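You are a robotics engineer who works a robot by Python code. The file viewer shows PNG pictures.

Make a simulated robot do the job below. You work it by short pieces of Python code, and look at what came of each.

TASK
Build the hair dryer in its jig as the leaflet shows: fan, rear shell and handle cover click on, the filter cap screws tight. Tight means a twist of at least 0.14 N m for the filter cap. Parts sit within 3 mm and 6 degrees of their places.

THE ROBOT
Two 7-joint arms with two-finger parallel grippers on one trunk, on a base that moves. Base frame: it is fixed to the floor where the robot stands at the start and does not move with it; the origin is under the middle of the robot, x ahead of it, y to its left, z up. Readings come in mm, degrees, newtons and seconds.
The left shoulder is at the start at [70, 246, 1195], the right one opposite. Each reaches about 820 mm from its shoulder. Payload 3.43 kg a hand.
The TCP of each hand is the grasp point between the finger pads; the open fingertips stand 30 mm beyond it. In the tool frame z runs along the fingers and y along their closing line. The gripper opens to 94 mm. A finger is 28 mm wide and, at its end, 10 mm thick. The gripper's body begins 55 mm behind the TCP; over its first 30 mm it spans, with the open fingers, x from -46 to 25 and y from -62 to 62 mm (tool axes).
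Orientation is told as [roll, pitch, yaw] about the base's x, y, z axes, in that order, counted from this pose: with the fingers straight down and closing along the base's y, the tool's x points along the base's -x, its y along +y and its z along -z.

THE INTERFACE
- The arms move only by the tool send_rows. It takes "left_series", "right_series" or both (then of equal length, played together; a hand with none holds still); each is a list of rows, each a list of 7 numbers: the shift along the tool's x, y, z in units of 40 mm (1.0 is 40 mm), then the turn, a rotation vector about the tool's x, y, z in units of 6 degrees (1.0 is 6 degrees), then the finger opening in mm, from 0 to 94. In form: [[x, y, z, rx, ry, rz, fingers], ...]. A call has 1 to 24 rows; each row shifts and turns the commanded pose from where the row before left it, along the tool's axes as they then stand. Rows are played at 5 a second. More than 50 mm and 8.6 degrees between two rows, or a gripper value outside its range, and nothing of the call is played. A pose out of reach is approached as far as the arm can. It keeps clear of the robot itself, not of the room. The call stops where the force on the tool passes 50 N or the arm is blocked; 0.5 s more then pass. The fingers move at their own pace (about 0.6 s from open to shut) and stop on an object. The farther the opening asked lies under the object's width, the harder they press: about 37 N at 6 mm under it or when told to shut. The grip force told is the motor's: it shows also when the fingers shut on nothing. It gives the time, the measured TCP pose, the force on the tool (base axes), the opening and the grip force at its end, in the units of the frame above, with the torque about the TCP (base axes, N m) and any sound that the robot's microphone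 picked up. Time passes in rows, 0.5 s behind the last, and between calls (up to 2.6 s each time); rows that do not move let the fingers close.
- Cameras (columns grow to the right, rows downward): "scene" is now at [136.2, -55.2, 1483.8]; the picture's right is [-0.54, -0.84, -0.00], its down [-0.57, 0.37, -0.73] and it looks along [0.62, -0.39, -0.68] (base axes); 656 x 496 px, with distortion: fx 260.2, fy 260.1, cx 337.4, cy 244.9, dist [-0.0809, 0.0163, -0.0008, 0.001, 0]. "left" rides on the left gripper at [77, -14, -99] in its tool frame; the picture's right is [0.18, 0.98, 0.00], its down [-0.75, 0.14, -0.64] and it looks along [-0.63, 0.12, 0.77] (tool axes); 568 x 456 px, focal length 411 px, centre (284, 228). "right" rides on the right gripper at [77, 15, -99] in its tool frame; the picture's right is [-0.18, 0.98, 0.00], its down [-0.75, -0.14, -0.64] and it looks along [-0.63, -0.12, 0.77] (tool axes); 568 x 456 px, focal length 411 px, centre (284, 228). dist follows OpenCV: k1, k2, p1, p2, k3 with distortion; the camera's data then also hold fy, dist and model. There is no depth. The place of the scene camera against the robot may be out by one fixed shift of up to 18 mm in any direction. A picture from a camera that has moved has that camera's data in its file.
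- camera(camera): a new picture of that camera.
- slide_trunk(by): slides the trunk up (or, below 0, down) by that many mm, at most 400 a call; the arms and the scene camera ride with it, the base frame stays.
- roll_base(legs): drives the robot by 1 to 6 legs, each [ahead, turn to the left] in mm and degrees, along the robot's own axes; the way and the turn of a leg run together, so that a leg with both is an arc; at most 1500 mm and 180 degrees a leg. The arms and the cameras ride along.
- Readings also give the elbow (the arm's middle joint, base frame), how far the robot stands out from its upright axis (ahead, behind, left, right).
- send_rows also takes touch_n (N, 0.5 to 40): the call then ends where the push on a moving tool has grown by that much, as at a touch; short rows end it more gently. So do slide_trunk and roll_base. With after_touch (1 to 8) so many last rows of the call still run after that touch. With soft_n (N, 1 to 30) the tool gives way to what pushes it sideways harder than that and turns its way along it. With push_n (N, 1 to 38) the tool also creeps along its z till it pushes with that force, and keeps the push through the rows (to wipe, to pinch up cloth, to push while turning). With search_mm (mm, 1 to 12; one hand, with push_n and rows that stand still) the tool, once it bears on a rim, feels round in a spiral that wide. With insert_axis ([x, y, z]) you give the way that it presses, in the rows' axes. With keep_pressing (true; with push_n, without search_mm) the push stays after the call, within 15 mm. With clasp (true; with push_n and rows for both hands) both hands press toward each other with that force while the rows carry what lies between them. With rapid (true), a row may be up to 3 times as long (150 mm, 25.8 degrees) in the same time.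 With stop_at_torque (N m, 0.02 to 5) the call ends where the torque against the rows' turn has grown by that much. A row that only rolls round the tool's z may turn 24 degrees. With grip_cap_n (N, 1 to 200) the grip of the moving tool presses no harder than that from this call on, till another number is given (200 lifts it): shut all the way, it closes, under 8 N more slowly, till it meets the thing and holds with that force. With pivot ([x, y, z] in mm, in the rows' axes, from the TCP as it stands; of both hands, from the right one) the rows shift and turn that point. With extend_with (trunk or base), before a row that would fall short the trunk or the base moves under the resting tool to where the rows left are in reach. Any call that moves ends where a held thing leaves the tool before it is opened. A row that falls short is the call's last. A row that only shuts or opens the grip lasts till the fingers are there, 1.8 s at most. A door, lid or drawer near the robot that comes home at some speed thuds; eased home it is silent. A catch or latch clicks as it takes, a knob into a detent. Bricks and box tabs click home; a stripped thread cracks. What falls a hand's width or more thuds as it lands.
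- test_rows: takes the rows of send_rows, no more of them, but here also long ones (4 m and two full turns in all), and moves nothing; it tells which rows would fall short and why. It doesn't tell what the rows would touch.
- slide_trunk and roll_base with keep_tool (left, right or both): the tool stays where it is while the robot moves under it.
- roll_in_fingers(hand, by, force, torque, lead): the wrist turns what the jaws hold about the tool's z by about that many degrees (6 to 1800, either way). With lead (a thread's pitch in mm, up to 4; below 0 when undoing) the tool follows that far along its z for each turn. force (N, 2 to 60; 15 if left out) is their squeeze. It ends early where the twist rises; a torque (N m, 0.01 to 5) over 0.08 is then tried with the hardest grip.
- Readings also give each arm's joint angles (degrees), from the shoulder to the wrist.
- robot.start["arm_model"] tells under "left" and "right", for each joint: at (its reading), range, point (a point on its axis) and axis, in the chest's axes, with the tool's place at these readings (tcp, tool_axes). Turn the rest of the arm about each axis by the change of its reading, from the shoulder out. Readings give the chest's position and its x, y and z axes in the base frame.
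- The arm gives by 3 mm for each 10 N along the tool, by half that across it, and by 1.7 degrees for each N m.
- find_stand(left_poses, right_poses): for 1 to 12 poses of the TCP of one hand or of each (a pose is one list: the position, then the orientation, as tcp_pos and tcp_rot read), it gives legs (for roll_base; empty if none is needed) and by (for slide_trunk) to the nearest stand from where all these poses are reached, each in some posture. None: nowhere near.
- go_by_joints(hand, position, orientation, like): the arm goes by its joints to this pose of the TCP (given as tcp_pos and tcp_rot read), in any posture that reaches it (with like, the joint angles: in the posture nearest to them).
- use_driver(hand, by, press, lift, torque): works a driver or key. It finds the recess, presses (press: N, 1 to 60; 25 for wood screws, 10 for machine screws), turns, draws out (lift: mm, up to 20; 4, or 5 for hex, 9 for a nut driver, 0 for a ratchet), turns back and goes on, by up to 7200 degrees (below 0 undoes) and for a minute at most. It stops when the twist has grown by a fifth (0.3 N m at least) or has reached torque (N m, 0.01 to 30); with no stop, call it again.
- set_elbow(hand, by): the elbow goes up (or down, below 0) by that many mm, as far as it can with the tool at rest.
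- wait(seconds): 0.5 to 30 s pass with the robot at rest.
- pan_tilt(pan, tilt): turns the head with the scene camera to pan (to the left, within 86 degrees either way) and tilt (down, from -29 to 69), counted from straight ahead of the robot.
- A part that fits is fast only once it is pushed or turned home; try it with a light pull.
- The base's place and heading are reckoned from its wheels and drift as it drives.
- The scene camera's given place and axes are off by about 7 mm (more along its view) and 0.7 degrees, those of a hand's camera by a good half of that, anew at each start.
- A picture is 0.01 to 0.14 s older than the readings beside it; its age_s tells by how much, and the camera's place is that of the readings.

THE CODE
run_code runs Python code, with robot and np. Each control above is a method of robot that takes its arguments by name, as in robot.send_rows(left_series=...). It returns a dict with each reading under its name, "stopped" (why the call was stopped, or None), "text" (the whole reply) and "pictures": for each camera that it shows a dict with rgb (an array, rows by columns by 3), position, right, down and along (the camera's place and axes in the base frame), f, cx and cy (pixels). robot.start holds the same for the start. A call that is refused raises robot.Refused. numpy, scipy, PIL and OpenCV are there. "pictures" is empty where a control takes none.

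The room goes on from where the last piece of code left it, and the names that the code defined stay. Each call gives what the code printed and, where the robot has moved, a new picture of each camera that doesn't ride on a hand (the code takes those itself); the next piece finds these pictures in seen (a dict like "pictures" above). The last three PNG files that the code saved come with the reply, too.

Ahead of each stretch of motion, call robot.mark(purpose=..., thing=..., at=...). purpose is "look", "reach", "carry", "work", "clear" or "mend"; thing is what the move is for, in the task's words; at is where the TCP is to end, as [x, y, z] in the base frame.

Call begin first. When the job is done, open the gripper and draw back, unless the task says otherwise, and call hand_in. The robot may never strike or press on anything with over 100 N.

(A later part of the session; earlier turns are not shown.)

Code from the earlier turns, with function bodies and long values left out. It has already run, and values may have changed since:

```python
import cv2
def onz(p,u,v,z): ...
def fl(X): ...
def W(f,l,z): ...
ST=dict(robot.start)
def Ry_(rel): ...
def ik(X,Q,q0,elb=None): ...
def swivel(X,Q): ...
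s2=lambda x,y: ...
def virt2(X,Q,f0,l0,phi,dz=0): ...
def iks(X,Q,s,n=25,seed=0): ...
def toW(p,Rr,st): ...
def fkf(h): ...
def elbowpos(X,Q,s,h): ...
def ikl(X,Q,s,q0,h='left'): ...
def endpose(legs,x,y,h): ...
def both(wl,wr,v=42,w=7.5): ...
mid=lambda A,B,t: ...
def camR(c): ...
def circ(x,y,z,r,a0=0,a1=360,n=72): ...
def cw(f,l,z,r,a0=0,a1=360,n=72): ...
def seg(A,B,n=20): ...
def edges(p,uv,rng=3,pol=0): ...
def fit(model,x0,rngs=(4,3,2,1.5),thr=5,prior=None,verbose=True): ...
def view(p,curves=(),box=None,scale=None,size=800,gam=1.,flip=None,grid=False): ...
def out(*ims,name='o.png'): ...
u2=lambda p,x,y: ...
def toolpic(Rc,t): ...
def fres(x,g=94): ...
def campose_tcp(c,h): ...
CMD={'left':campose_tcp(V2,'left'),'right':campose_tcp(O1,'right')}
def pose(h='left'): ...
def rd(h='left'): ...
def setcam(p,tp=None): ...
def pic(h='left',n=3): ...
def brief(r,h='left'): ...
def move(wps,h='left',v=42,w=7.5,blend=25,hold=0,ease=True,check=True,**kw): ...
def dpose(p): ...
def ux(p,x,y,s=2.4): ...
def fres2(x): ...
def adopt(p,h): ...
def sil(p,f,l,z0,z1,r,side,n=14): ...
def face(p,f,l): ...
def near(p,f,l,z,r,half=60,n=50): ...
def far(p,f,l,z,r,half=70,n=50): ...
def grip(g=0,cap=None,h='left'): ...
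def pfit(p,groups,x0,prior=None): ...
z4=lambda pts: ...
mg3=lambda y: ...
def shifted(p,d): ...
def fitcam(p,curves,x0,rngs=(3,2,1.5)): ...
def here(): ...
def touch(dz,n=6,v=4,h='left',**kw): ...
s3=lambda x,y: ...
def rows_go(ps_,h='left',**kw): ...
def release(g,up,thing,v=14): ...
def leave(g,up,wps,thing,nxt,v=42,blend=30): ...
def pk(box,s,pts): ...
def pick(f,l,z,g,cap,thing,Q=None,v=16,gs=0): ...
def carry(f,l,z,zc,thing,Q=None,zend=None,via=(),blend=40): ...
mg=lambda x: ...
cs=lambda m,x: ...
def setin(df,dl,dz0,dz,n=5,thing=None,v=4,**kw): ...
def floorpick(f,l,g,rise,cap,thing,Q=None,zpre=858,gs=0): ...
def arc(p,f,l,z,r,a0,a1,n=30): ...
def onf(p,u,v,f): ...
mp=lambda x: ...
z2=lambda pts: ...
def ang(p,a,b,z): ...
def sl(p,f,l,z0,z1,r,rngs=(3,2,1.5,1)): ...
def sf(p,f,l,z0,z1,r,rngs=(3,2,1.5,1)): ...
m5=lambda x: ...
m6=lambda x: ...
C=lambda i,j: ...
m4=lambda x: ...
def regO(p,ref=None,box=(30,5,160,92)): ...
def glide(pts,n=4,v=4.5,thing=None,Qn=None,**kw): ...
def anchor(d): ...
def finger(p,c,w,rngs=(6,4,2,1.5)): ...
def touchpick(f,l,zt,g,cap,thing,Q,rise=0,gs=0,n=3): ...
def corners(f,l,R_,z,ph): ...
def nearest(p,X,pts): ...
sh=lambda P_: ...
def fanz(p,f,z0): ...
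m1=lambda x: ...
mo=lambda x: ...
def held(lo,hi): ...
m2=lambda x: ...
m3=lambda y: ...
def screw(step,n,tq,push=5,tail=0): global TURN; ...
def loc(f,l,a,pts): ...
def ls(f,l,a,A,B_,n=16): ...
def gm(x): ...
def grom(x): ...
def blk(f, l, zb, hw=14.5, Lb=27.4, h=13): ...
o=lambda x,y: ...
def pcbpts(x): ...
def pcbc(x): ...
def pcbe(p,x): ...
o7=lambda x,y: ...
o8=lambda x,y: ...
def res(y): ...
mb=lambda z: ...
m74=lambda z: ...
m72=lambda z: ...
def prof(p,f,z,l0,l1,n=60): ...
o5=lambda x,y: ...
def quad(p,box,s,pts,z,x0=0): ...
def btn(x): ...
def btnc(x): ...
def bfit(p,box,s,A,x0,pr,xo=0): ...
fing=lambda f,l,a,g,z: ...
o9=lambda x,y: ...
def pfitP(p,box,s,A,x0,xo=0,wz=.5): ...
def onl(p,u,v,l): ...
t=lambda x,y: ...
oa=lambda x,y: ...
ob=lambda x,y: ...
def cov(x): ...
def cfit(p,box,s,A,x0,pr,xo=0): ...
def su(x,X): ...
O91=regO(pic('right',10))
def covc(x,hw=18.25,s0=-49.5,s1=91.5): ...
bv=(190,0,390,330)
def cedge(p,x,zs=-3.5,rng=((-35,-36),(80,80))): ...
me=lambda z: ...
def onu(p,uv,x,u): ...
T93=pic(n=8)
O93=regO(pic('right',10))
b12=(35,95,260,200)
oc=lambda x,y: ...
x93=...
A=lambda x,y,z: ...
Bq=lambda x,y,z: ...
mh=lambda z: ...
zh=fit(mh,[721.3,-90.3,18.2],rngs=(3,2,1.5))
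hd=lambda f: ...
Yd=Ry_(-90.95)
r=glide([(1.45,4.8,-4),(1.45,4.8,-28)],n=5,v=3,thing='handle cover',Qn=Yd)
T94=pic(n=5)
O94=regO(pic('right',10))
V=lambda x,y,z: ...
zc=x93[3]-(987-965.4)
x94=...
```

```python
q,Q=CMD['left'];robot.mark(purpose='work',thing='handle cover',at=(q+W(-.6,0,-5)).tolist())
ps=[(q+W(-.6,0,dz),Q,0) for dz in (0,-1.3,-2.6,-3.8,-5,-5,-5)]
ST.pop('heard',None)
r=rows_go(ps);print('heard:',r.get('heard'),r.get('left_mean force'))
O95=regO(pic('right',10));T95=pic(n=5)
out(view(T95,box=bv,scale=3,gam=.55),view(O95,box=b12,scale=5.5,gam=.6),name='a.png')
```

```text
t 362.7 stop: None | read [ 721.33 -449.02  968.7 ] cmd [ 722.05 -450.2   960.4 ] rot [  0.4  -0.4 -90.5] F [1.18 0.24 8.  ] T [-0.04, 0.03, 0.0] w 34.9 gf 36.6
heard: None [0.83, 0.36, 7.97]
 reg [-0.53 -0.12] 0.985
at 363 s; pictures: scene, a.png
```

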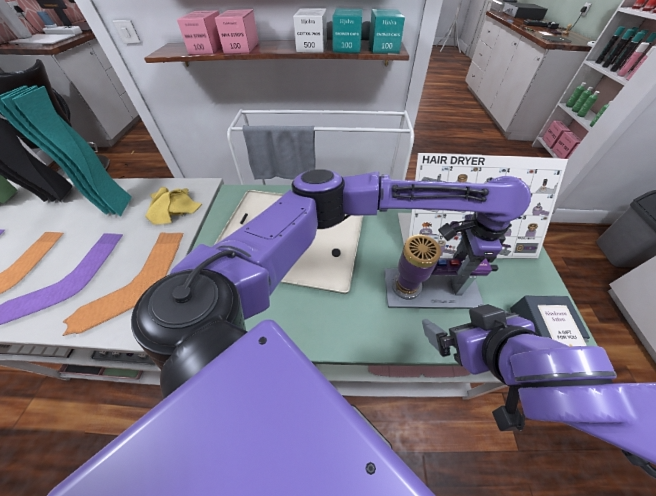

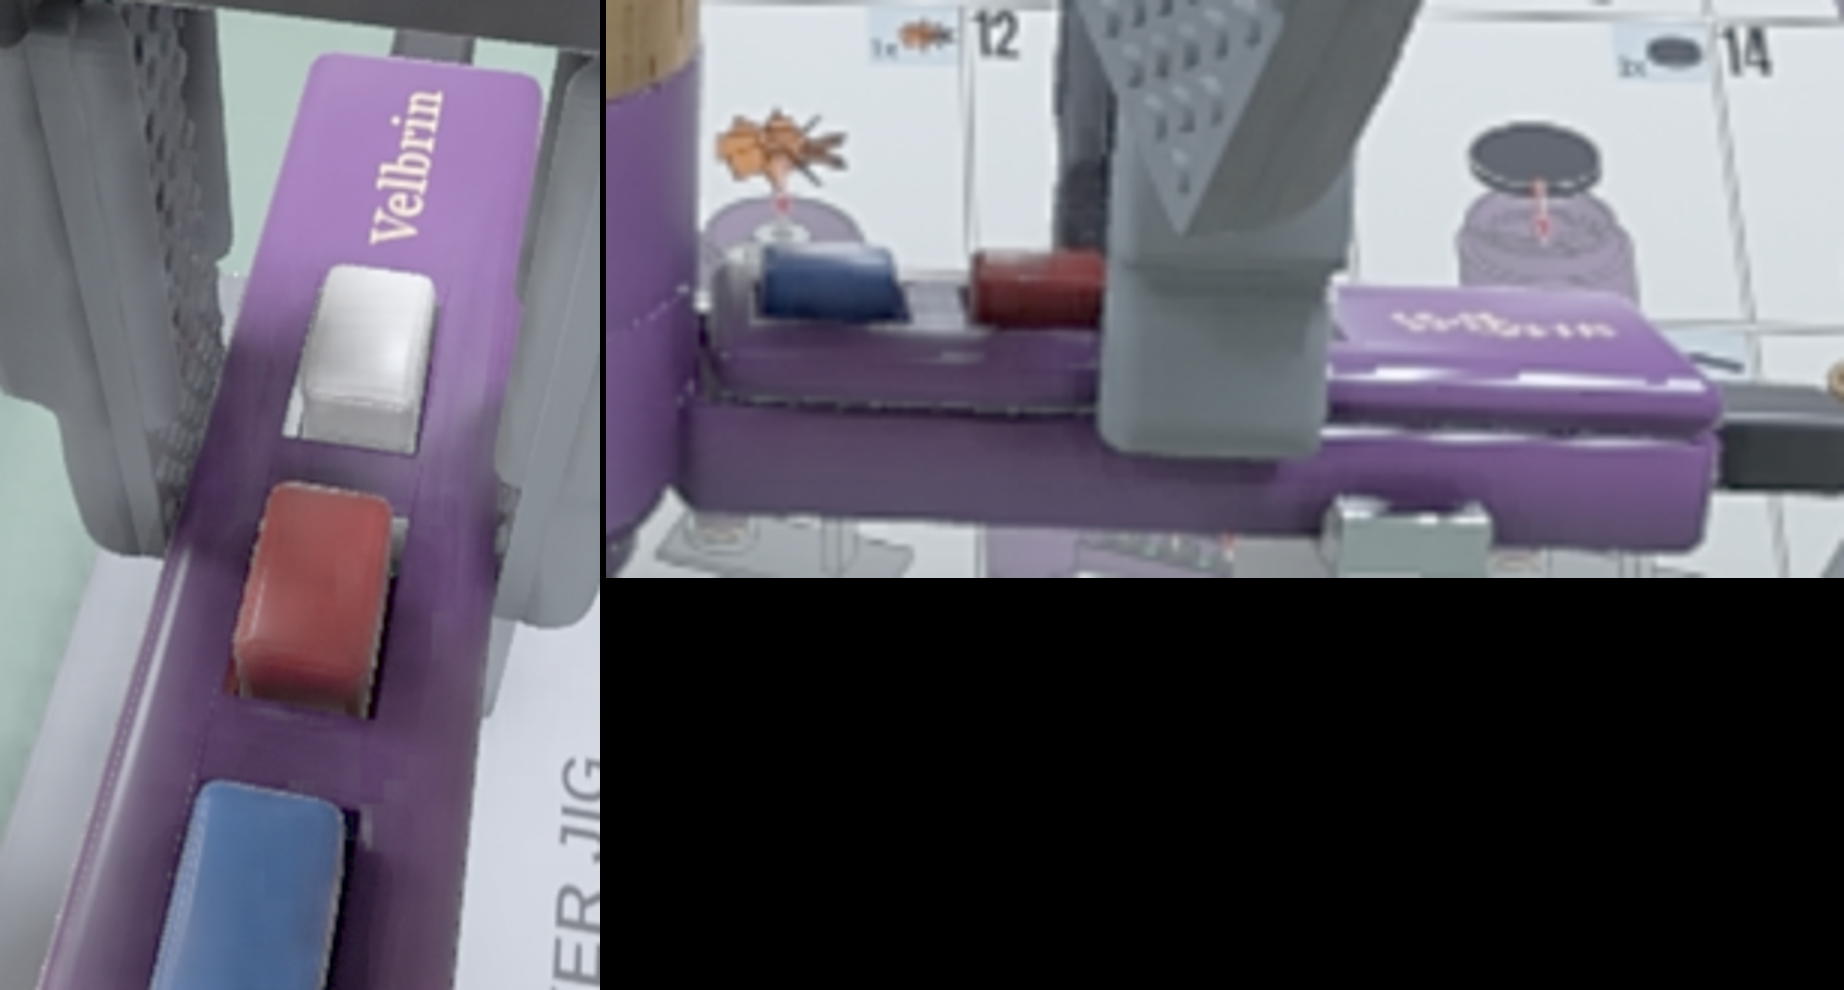

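```python
print('top',onf(O93,*oc(1450,145),738),onf(O95,*oc(1450,288),738),'tip',onf(O95,*oc(1220,457),696))
q,Q=CMD['left'];robot.mark(purpose='work',thing='handle cover',at=(q+W(0,0,-3.6)).tolist())
r=rows_go([(q+W(0,0,dz),Q,0) for dz in (-1.2,-2.4,-3.6,-3.6,-3.6)]);print('heard:',r.get('heard'),r.get('left_mean force'))
O96=regO(pic('right',10));T96=pic(n=5)
out(view(T96,box=bv,scale=3,gam=.55),view(O96,box=b12,scale=5.5,gam=.6),name='a.png')
```

```text
top [ 738.   -496.68  965.2 ] [ 738.   -498.17  942.22] tip [ 696.   -453.87  933.67]
t 363.8 stop: None | read [ 721.24 -449.05  968.6 ] cmd [ 722.05 -450.2   956.8 ] rot [  0.4  -0.4 -90.5] F [ 2.09  1.04 16.1 ] T [0.08, -0.01, 0.01] w 34.9 gf 37.0
heard: None [1.46, 0.11, 15.21]
 reg [-0.69 -0.48] 0.971
at 364 s; pictures: scene, a.png
```

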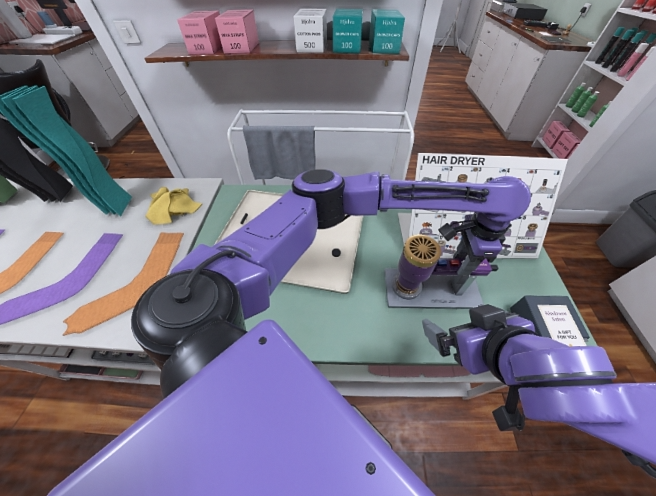

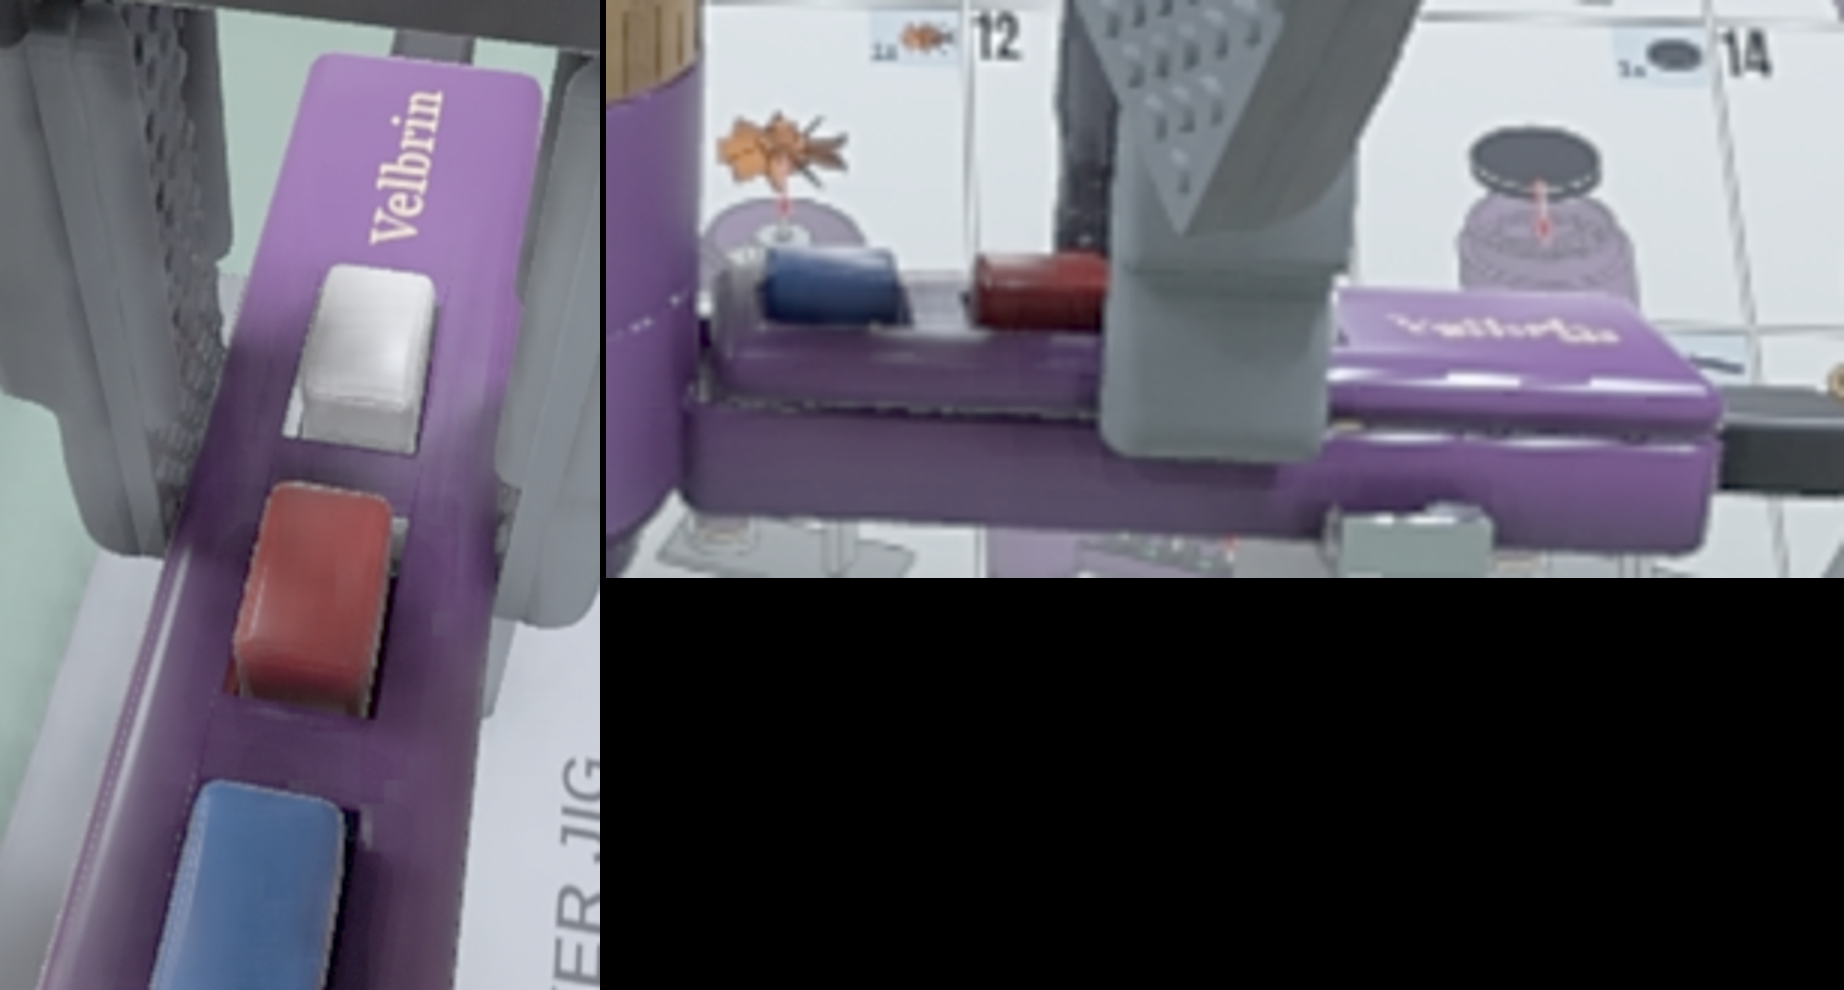

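```python
q,Q=CMD['left'];P_=lambda z:np.r_[q[:2],z]
robot.mark(purpose='mend',thing='handle cover',at=P_(966.5).tolist())
r=rows_go([(P_(960.5),Q,0),(P_(963.6),Q,0),(P_(963.6),Q,42),(P_(965),Q,42),(P_(966.5),Q,42)]);print('heard:',r.get('heard'))
O97=regO(pic('right',10));T97=pic(n=5)
out(view(T97,box=bv,scale=3,gam=.55),view(O97,box=b12,scale=5.5,gam=.6),name='a.png')
print('top',[onf(p,*oc(1450,y),738) for p,y in ((O96,290),)])
```

```text
t 365.4 stop: None | read [ 720.3 -448.7  968.6] cmd [ 722.05 -450.2   966.5 ] rot [  0.4  -0.2 -90.6] F [-0.31  0.33  0.5 ] T [0.01, 0.0, 0.02] w 42.0 gf 0.0
   > heard: snap
heard: snap
 reg [ 0.01 -0.08] 0.985
top [array([ 738.  , -498.04,  942.21])]
at 365 s; pictures: scene, a.png
```

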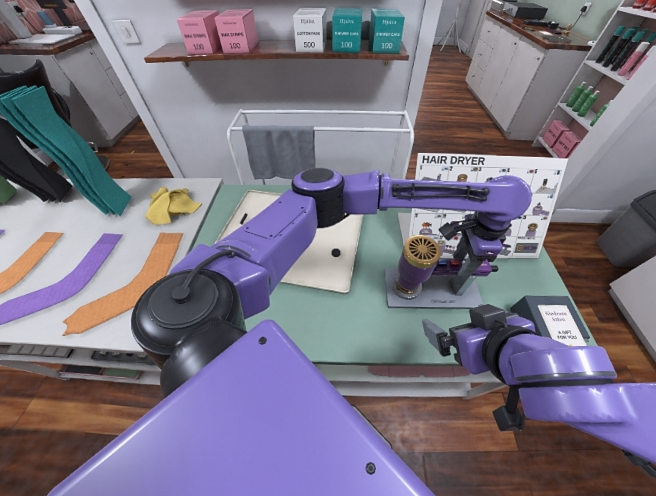

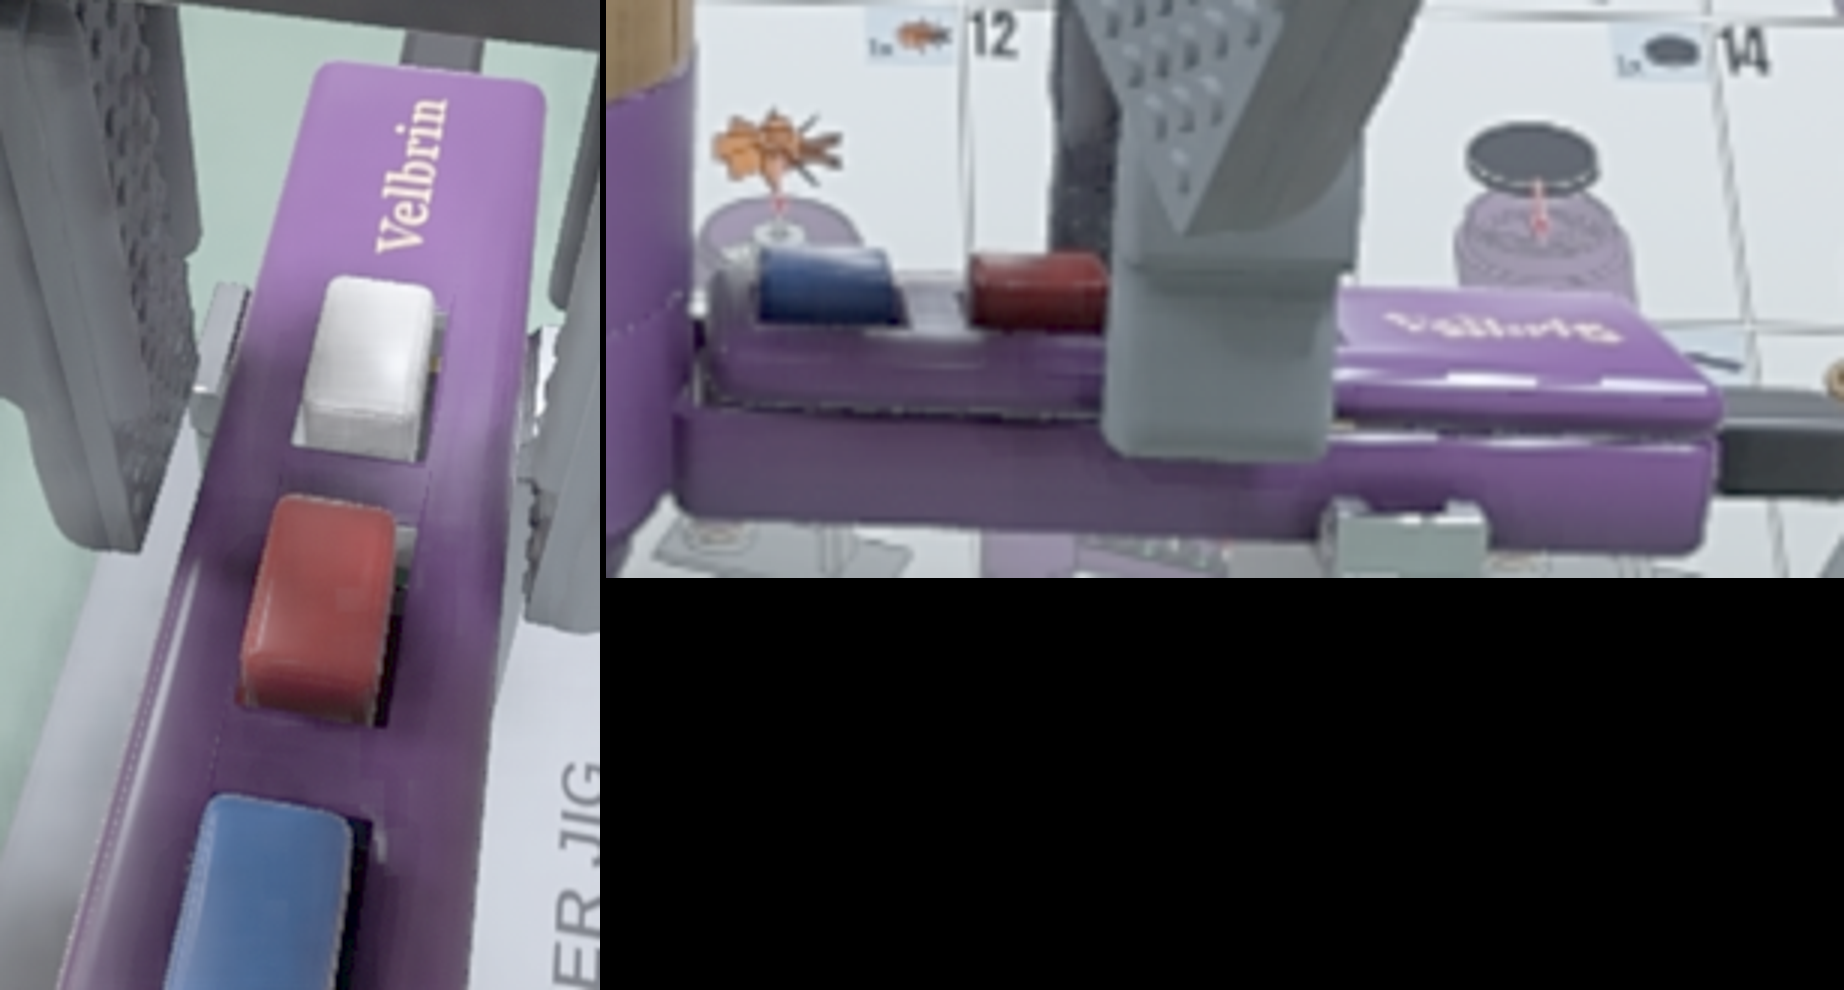

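```python
q,Q=CMD['left'];robot.mark(purpose='work',thing='handle cover',at=(q+[0,0,3]).tolist())
r=rows_go([(q+[0,0,.8],Q,0),(q+[0,0,.8],Q,0),(q+[0,0,.8],Q,0)]);F0=r.get('left_mean force');print(F0)
O98=regO(pic('right',10))
q,Q=CMD['left']
r=rows_go([(q+[0,0,dz],Q,0) for dz in (1.2,2.4,2.4,2.4,2.4)]);print('heard:',r.get('heard'),r.get('left_mean force'))
O99=regO(pic('right',10))
bs=(35,100,130,160)
out(view(O98,box=bs,scale=9,gam=.6),view(O99,box=bs,scale=9,gam=.6),name='a.png')
def shift(a,b,box):
    g=lambda p:cv2.cvtColor(p['rgb'],cv2.COLOR_RGB2GRAY)[box[1]:box[3],box[0]:box[2]].astype(np.float32)
    M=np.eye(2,3,dtype=np.float32);cc,M=cv2.findTransformECC(g(a),g(b),M,cv2.MOTION_TRANSLATION)
    return np.round(M[:,2]-[b['cx']-a['cx'],b['cy']-a['cy']],2),round(cc,3)
print('cover',shift(O98,O99,(56,128,120,150)),'handle bottom',shift(O98,O99,(52,96,96,114)),'finger',shift(O98,O99,(124,112,175,126)))
```

```text
t 367.0 stop: None | read [ 719.41 -448.86  970.3 ] cmd [ 722.05 -450.2   967.3 ] rot [  0.2  -0.6 -90.5] F [-1.48  0.08 -1.  ] T [-0.09, 0.09, -0.02] w 35.0 gf 37.0
[-0.93, 0.62, 0.04]
 reg [-0.02  0.08] 0.988
t 368.1 stop: None | read [ 719.42 -447.5   972.3 ] cmd [ 722.05 -450.2   969.7 ] rot [  0.2  -0.7 -90.5] F [-1.74 -0.1  -3.8 ] T [-0.26, 0.12, 0.02] w 35.0 gf 36.8
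heard: None [-0.7, 0.54, -3.65]
 reg [0.02 0.13] 0.986
cover (array([-0.82,  2.89], dtype=float32), 0.9) handle bottom (array([-0.22,  3.37], dtype=float32), 0.979) finger (array([0.25, 2.9 ], dtype=float32), 0.984)
at 368 s; pictures: scene, a.png
```

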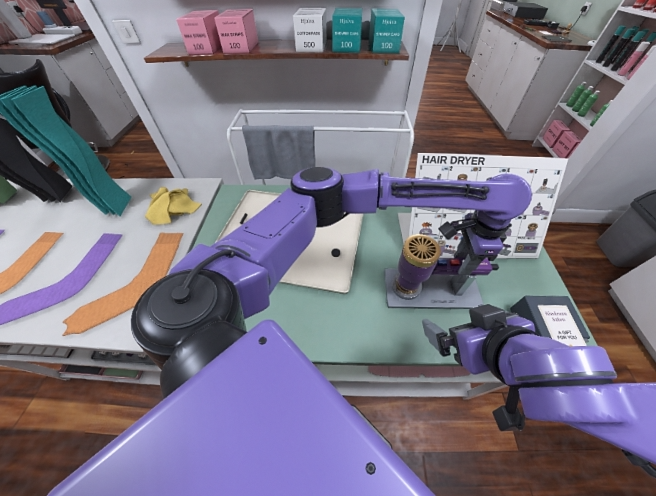

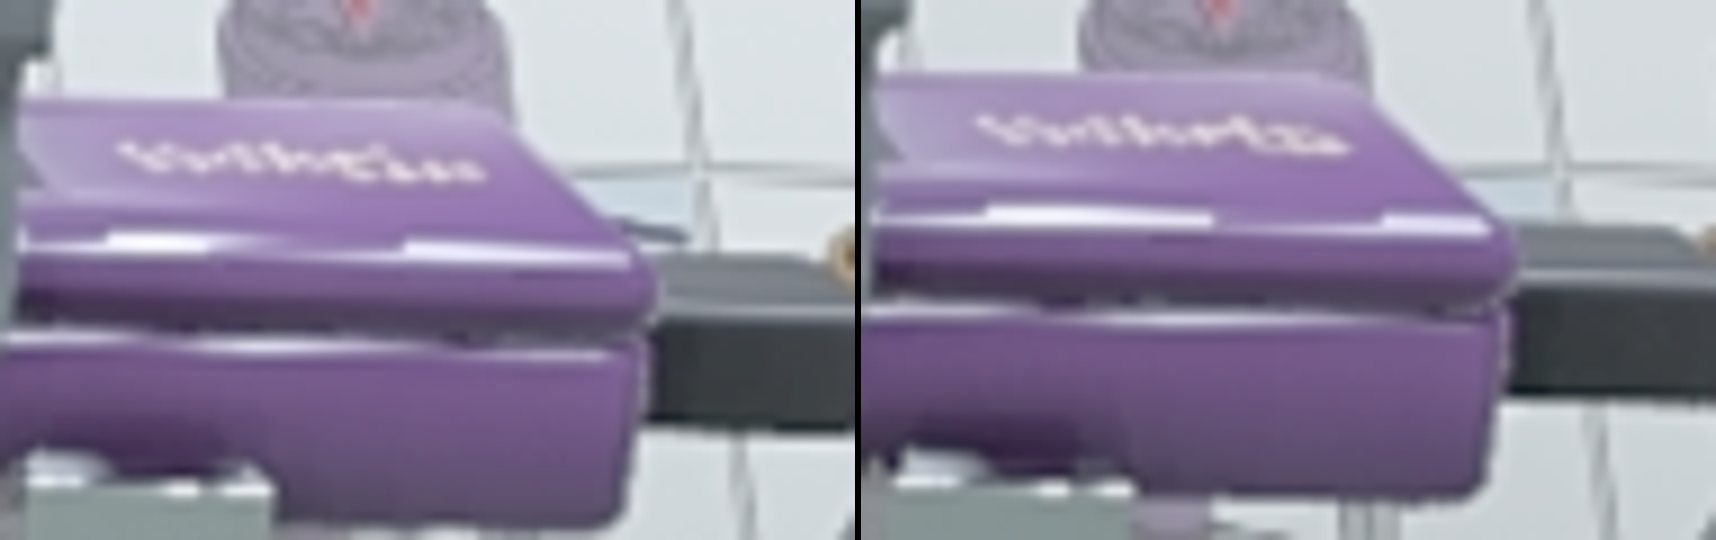

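```python
q,Q=CMD['left'];robot.mark(purpose='work',thing='handle cover',at=(q+[0,0,-5]).tolist())
r=rows_go([(q+[0,0,dz],Q,0) for dz in (-1.7,-3.4,-5,-5,-5)]);print('heard:',r.get('heard'),r.get('left_mean force'))
O100=regO(pic('right',10))
print('handle end',shift(O91,O100,(52,96,96,112)),'body',shift(O91,O100,(238,180,330,230)),'barrel',shift(O91,O100,(250,50,335,110)))
out(view(O91,box=(20,5,360,240),scale=2.6,gam=.7),view(O100,box=(20,5,360,240),scale=2.6,gam=.7),name='a.png')
```

```text
t 369.4 stop: None | read [ 721.06 -448.79  969.8 ] cmd [ 722.05 -450.2   964.7 ] rot [  0.4  -0.1 -90.6] F [ 0.21 -0.36  1.3 ] T [0.06, -0.03, -0.02] w 35.0 gf 37.0
heard: None [-0.5, -0.43, 1.48]
 reg [-0.15  0.08] 0.987
handle end (array([0.99, 0.26], dtype=float32), 0.995) body (array([ 0.45, -0.05], dtype=float32), 0.979) barrel (array([0.24, 0.07], dtype=float32), 0.912)
at 369 s; pictures: scene, a.png
```

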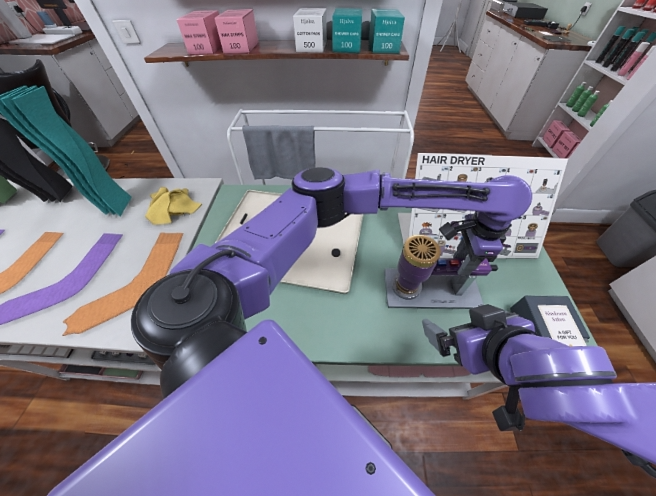

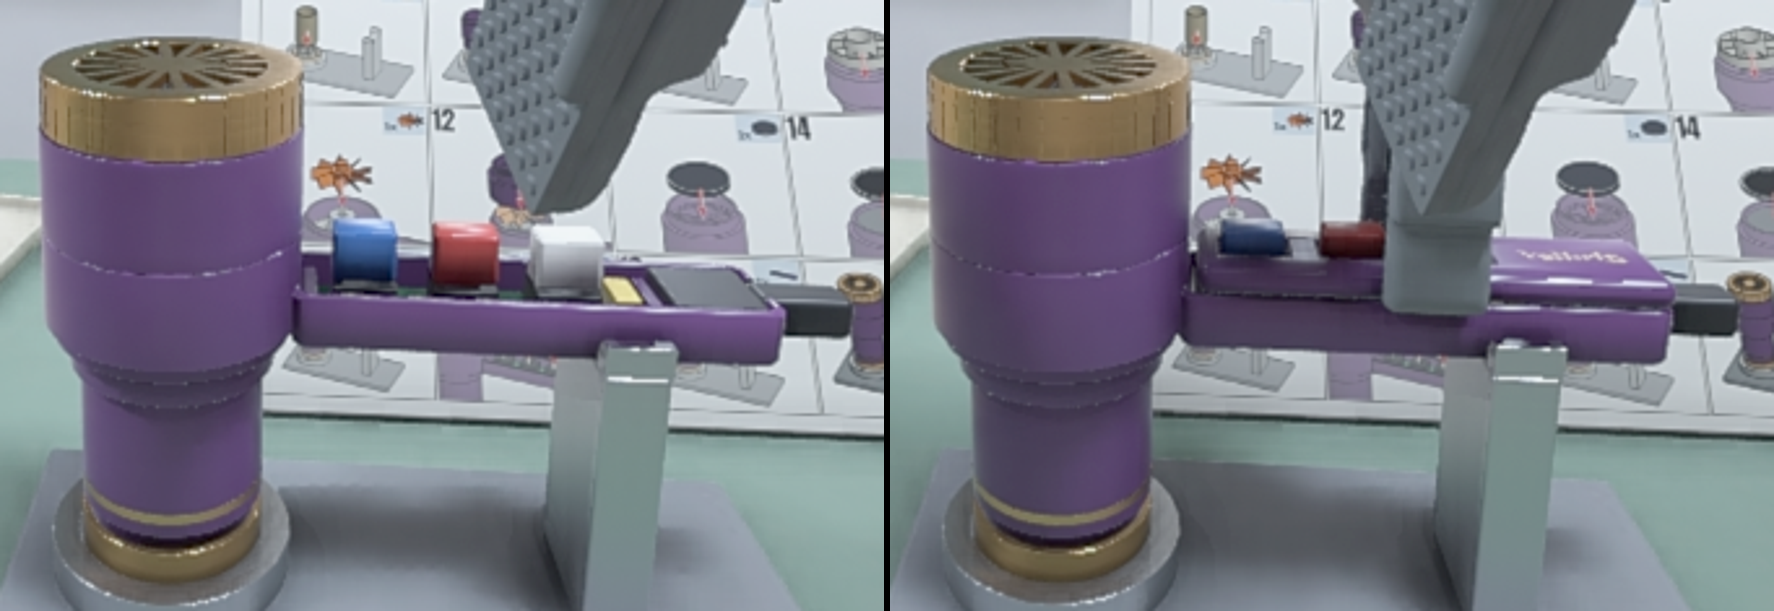

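```python
q,Q=CMD['left'];robot.mark(purpose='clear',thing='handle cover',at=W(715,-440,1130).tolist())
r=rows_go([(q+[0,0,.8],Q,56)])
r=move([(q+[0,0,25],Q,60),(q+[0,0,70],Q,70),(W(715,-440,1130),Q,80)],blend=25);print('heard:',r.get('heard'))
O101=regO(pic('right',10));T101=pic(n=5)
print('handle end',shift(O91,O101,(52,96,96,112)),'body',shift(O91,O101,(238,180,330,230)),'barrel',shift(O91,O101,(250,50,335,110)))
out(view(O101,box=(20,0,360,240),scale=3.3,gam=.7),view(T101,box=(160,0,400,330),scale=2.6,gam=.7),name='a.png')
out(view(O101,box=b12,scale=7.5,gam=.6),name='b.png')
```

```text
t 369.9 stop: None | read [ 720.54 -448.11  969.6 ] cmd [ 722.05 -450.2   965.5 ] rot [  0.4   0.  -90.6] F [ 0.31 -1.05  0.  ] T [-0.02, -0.04, 0.02] w 55.8 gf 0.1
t 372.4 stop: None | read [ 711.55 -437.11 1131.6 ] cmd [ 715. -440. 1130.] rot [ -0.1  -0.3 -90.6] F [ 1.11  0.12 -0.2 ] T [0.0, -0.04, 0.01] w 79.9 gf 0.1
heard: None
 reg [-0.09  0.  ] 0.989
handle end (array([0.83, 0.23], dtype=float32), 0.995) body (array([ 0.5 , -0.03], dtype=float32), 0.983) barrel (array([ 0.5 , -0.07], dtype=float32), 0.986)
at 372 s; pictures: scene, a.png, b.png
```

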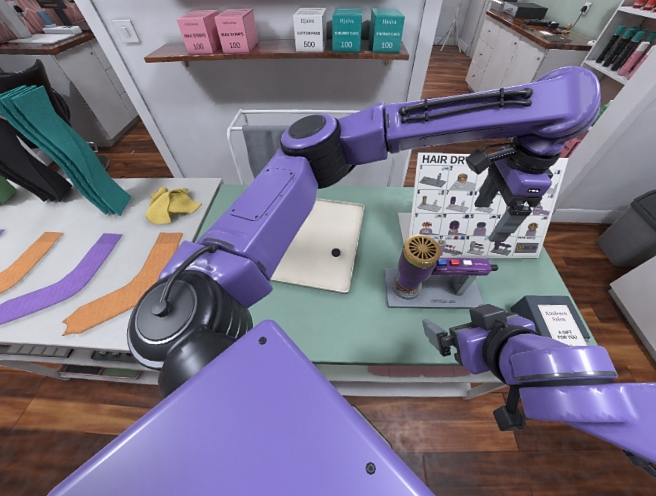

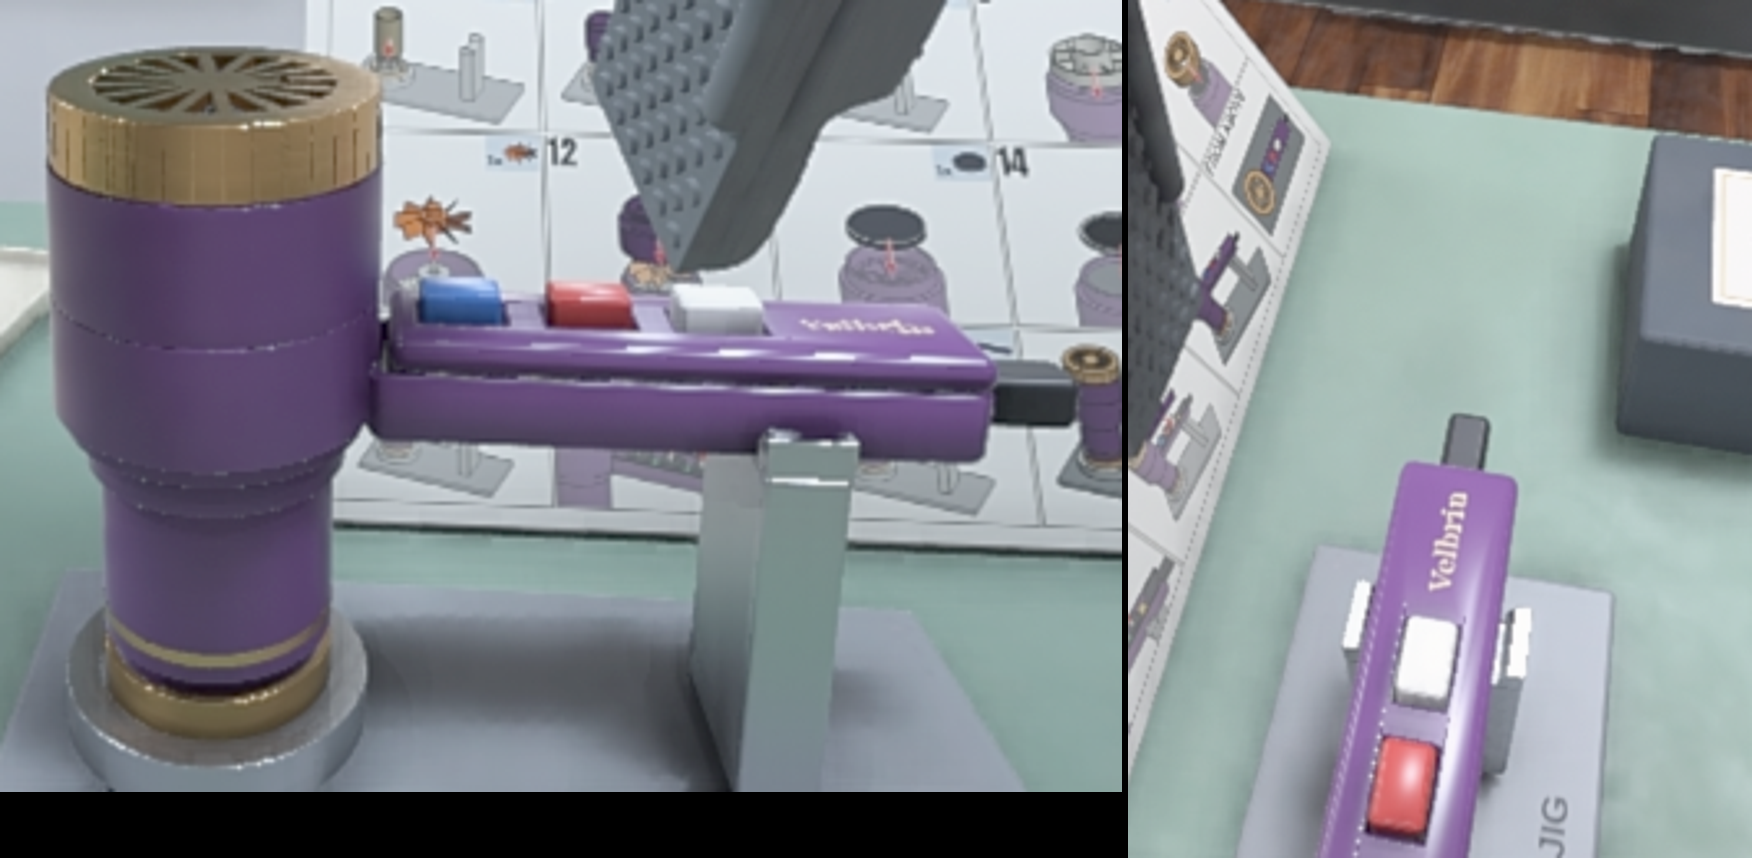

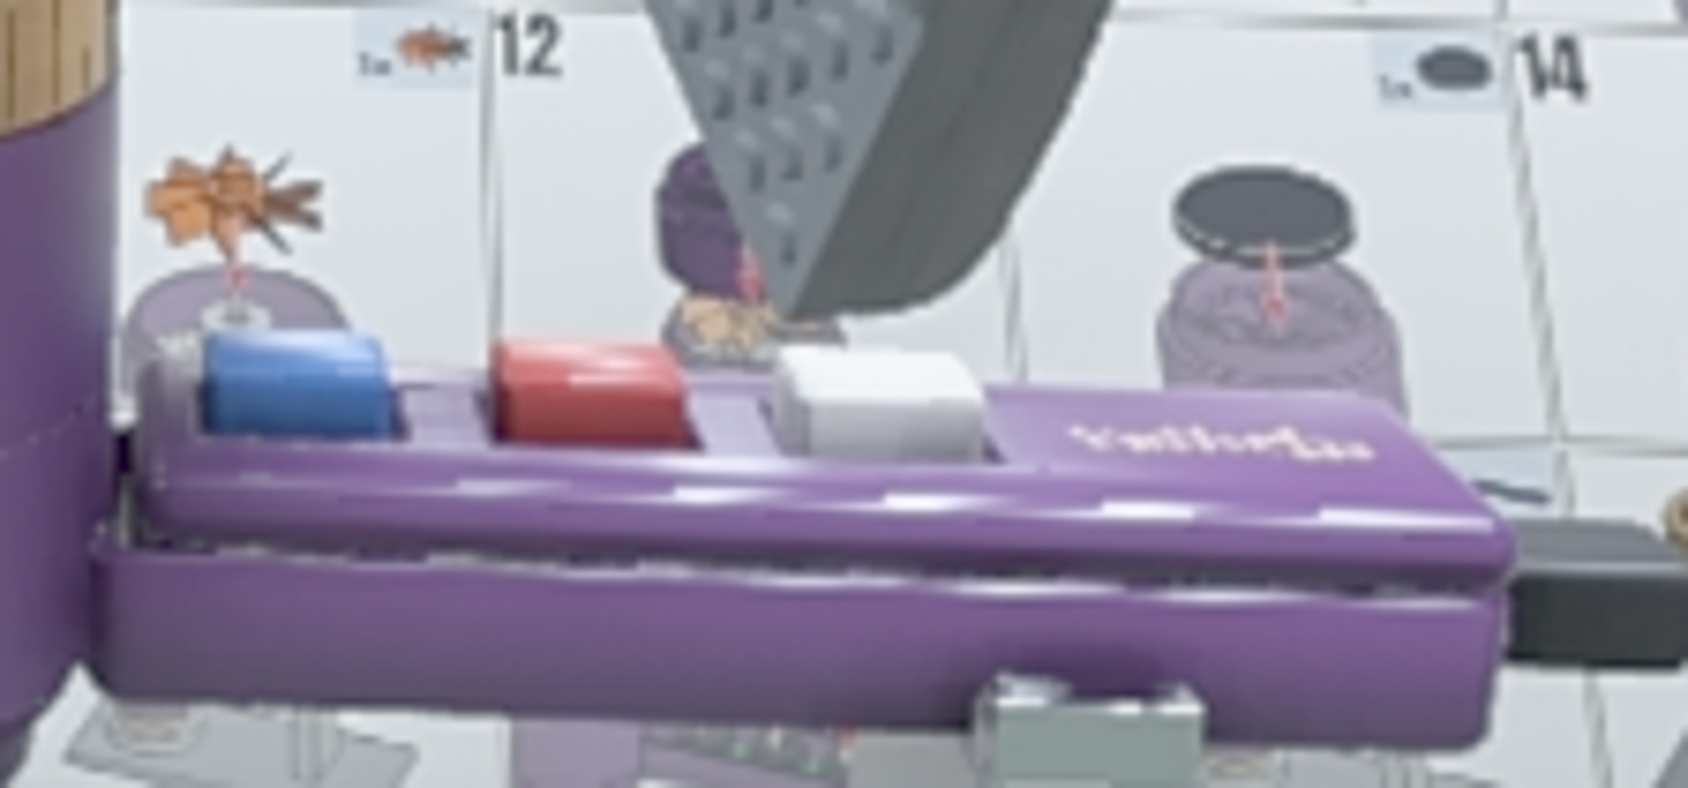

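Request:
hand_in()

```text
Handed in.
```

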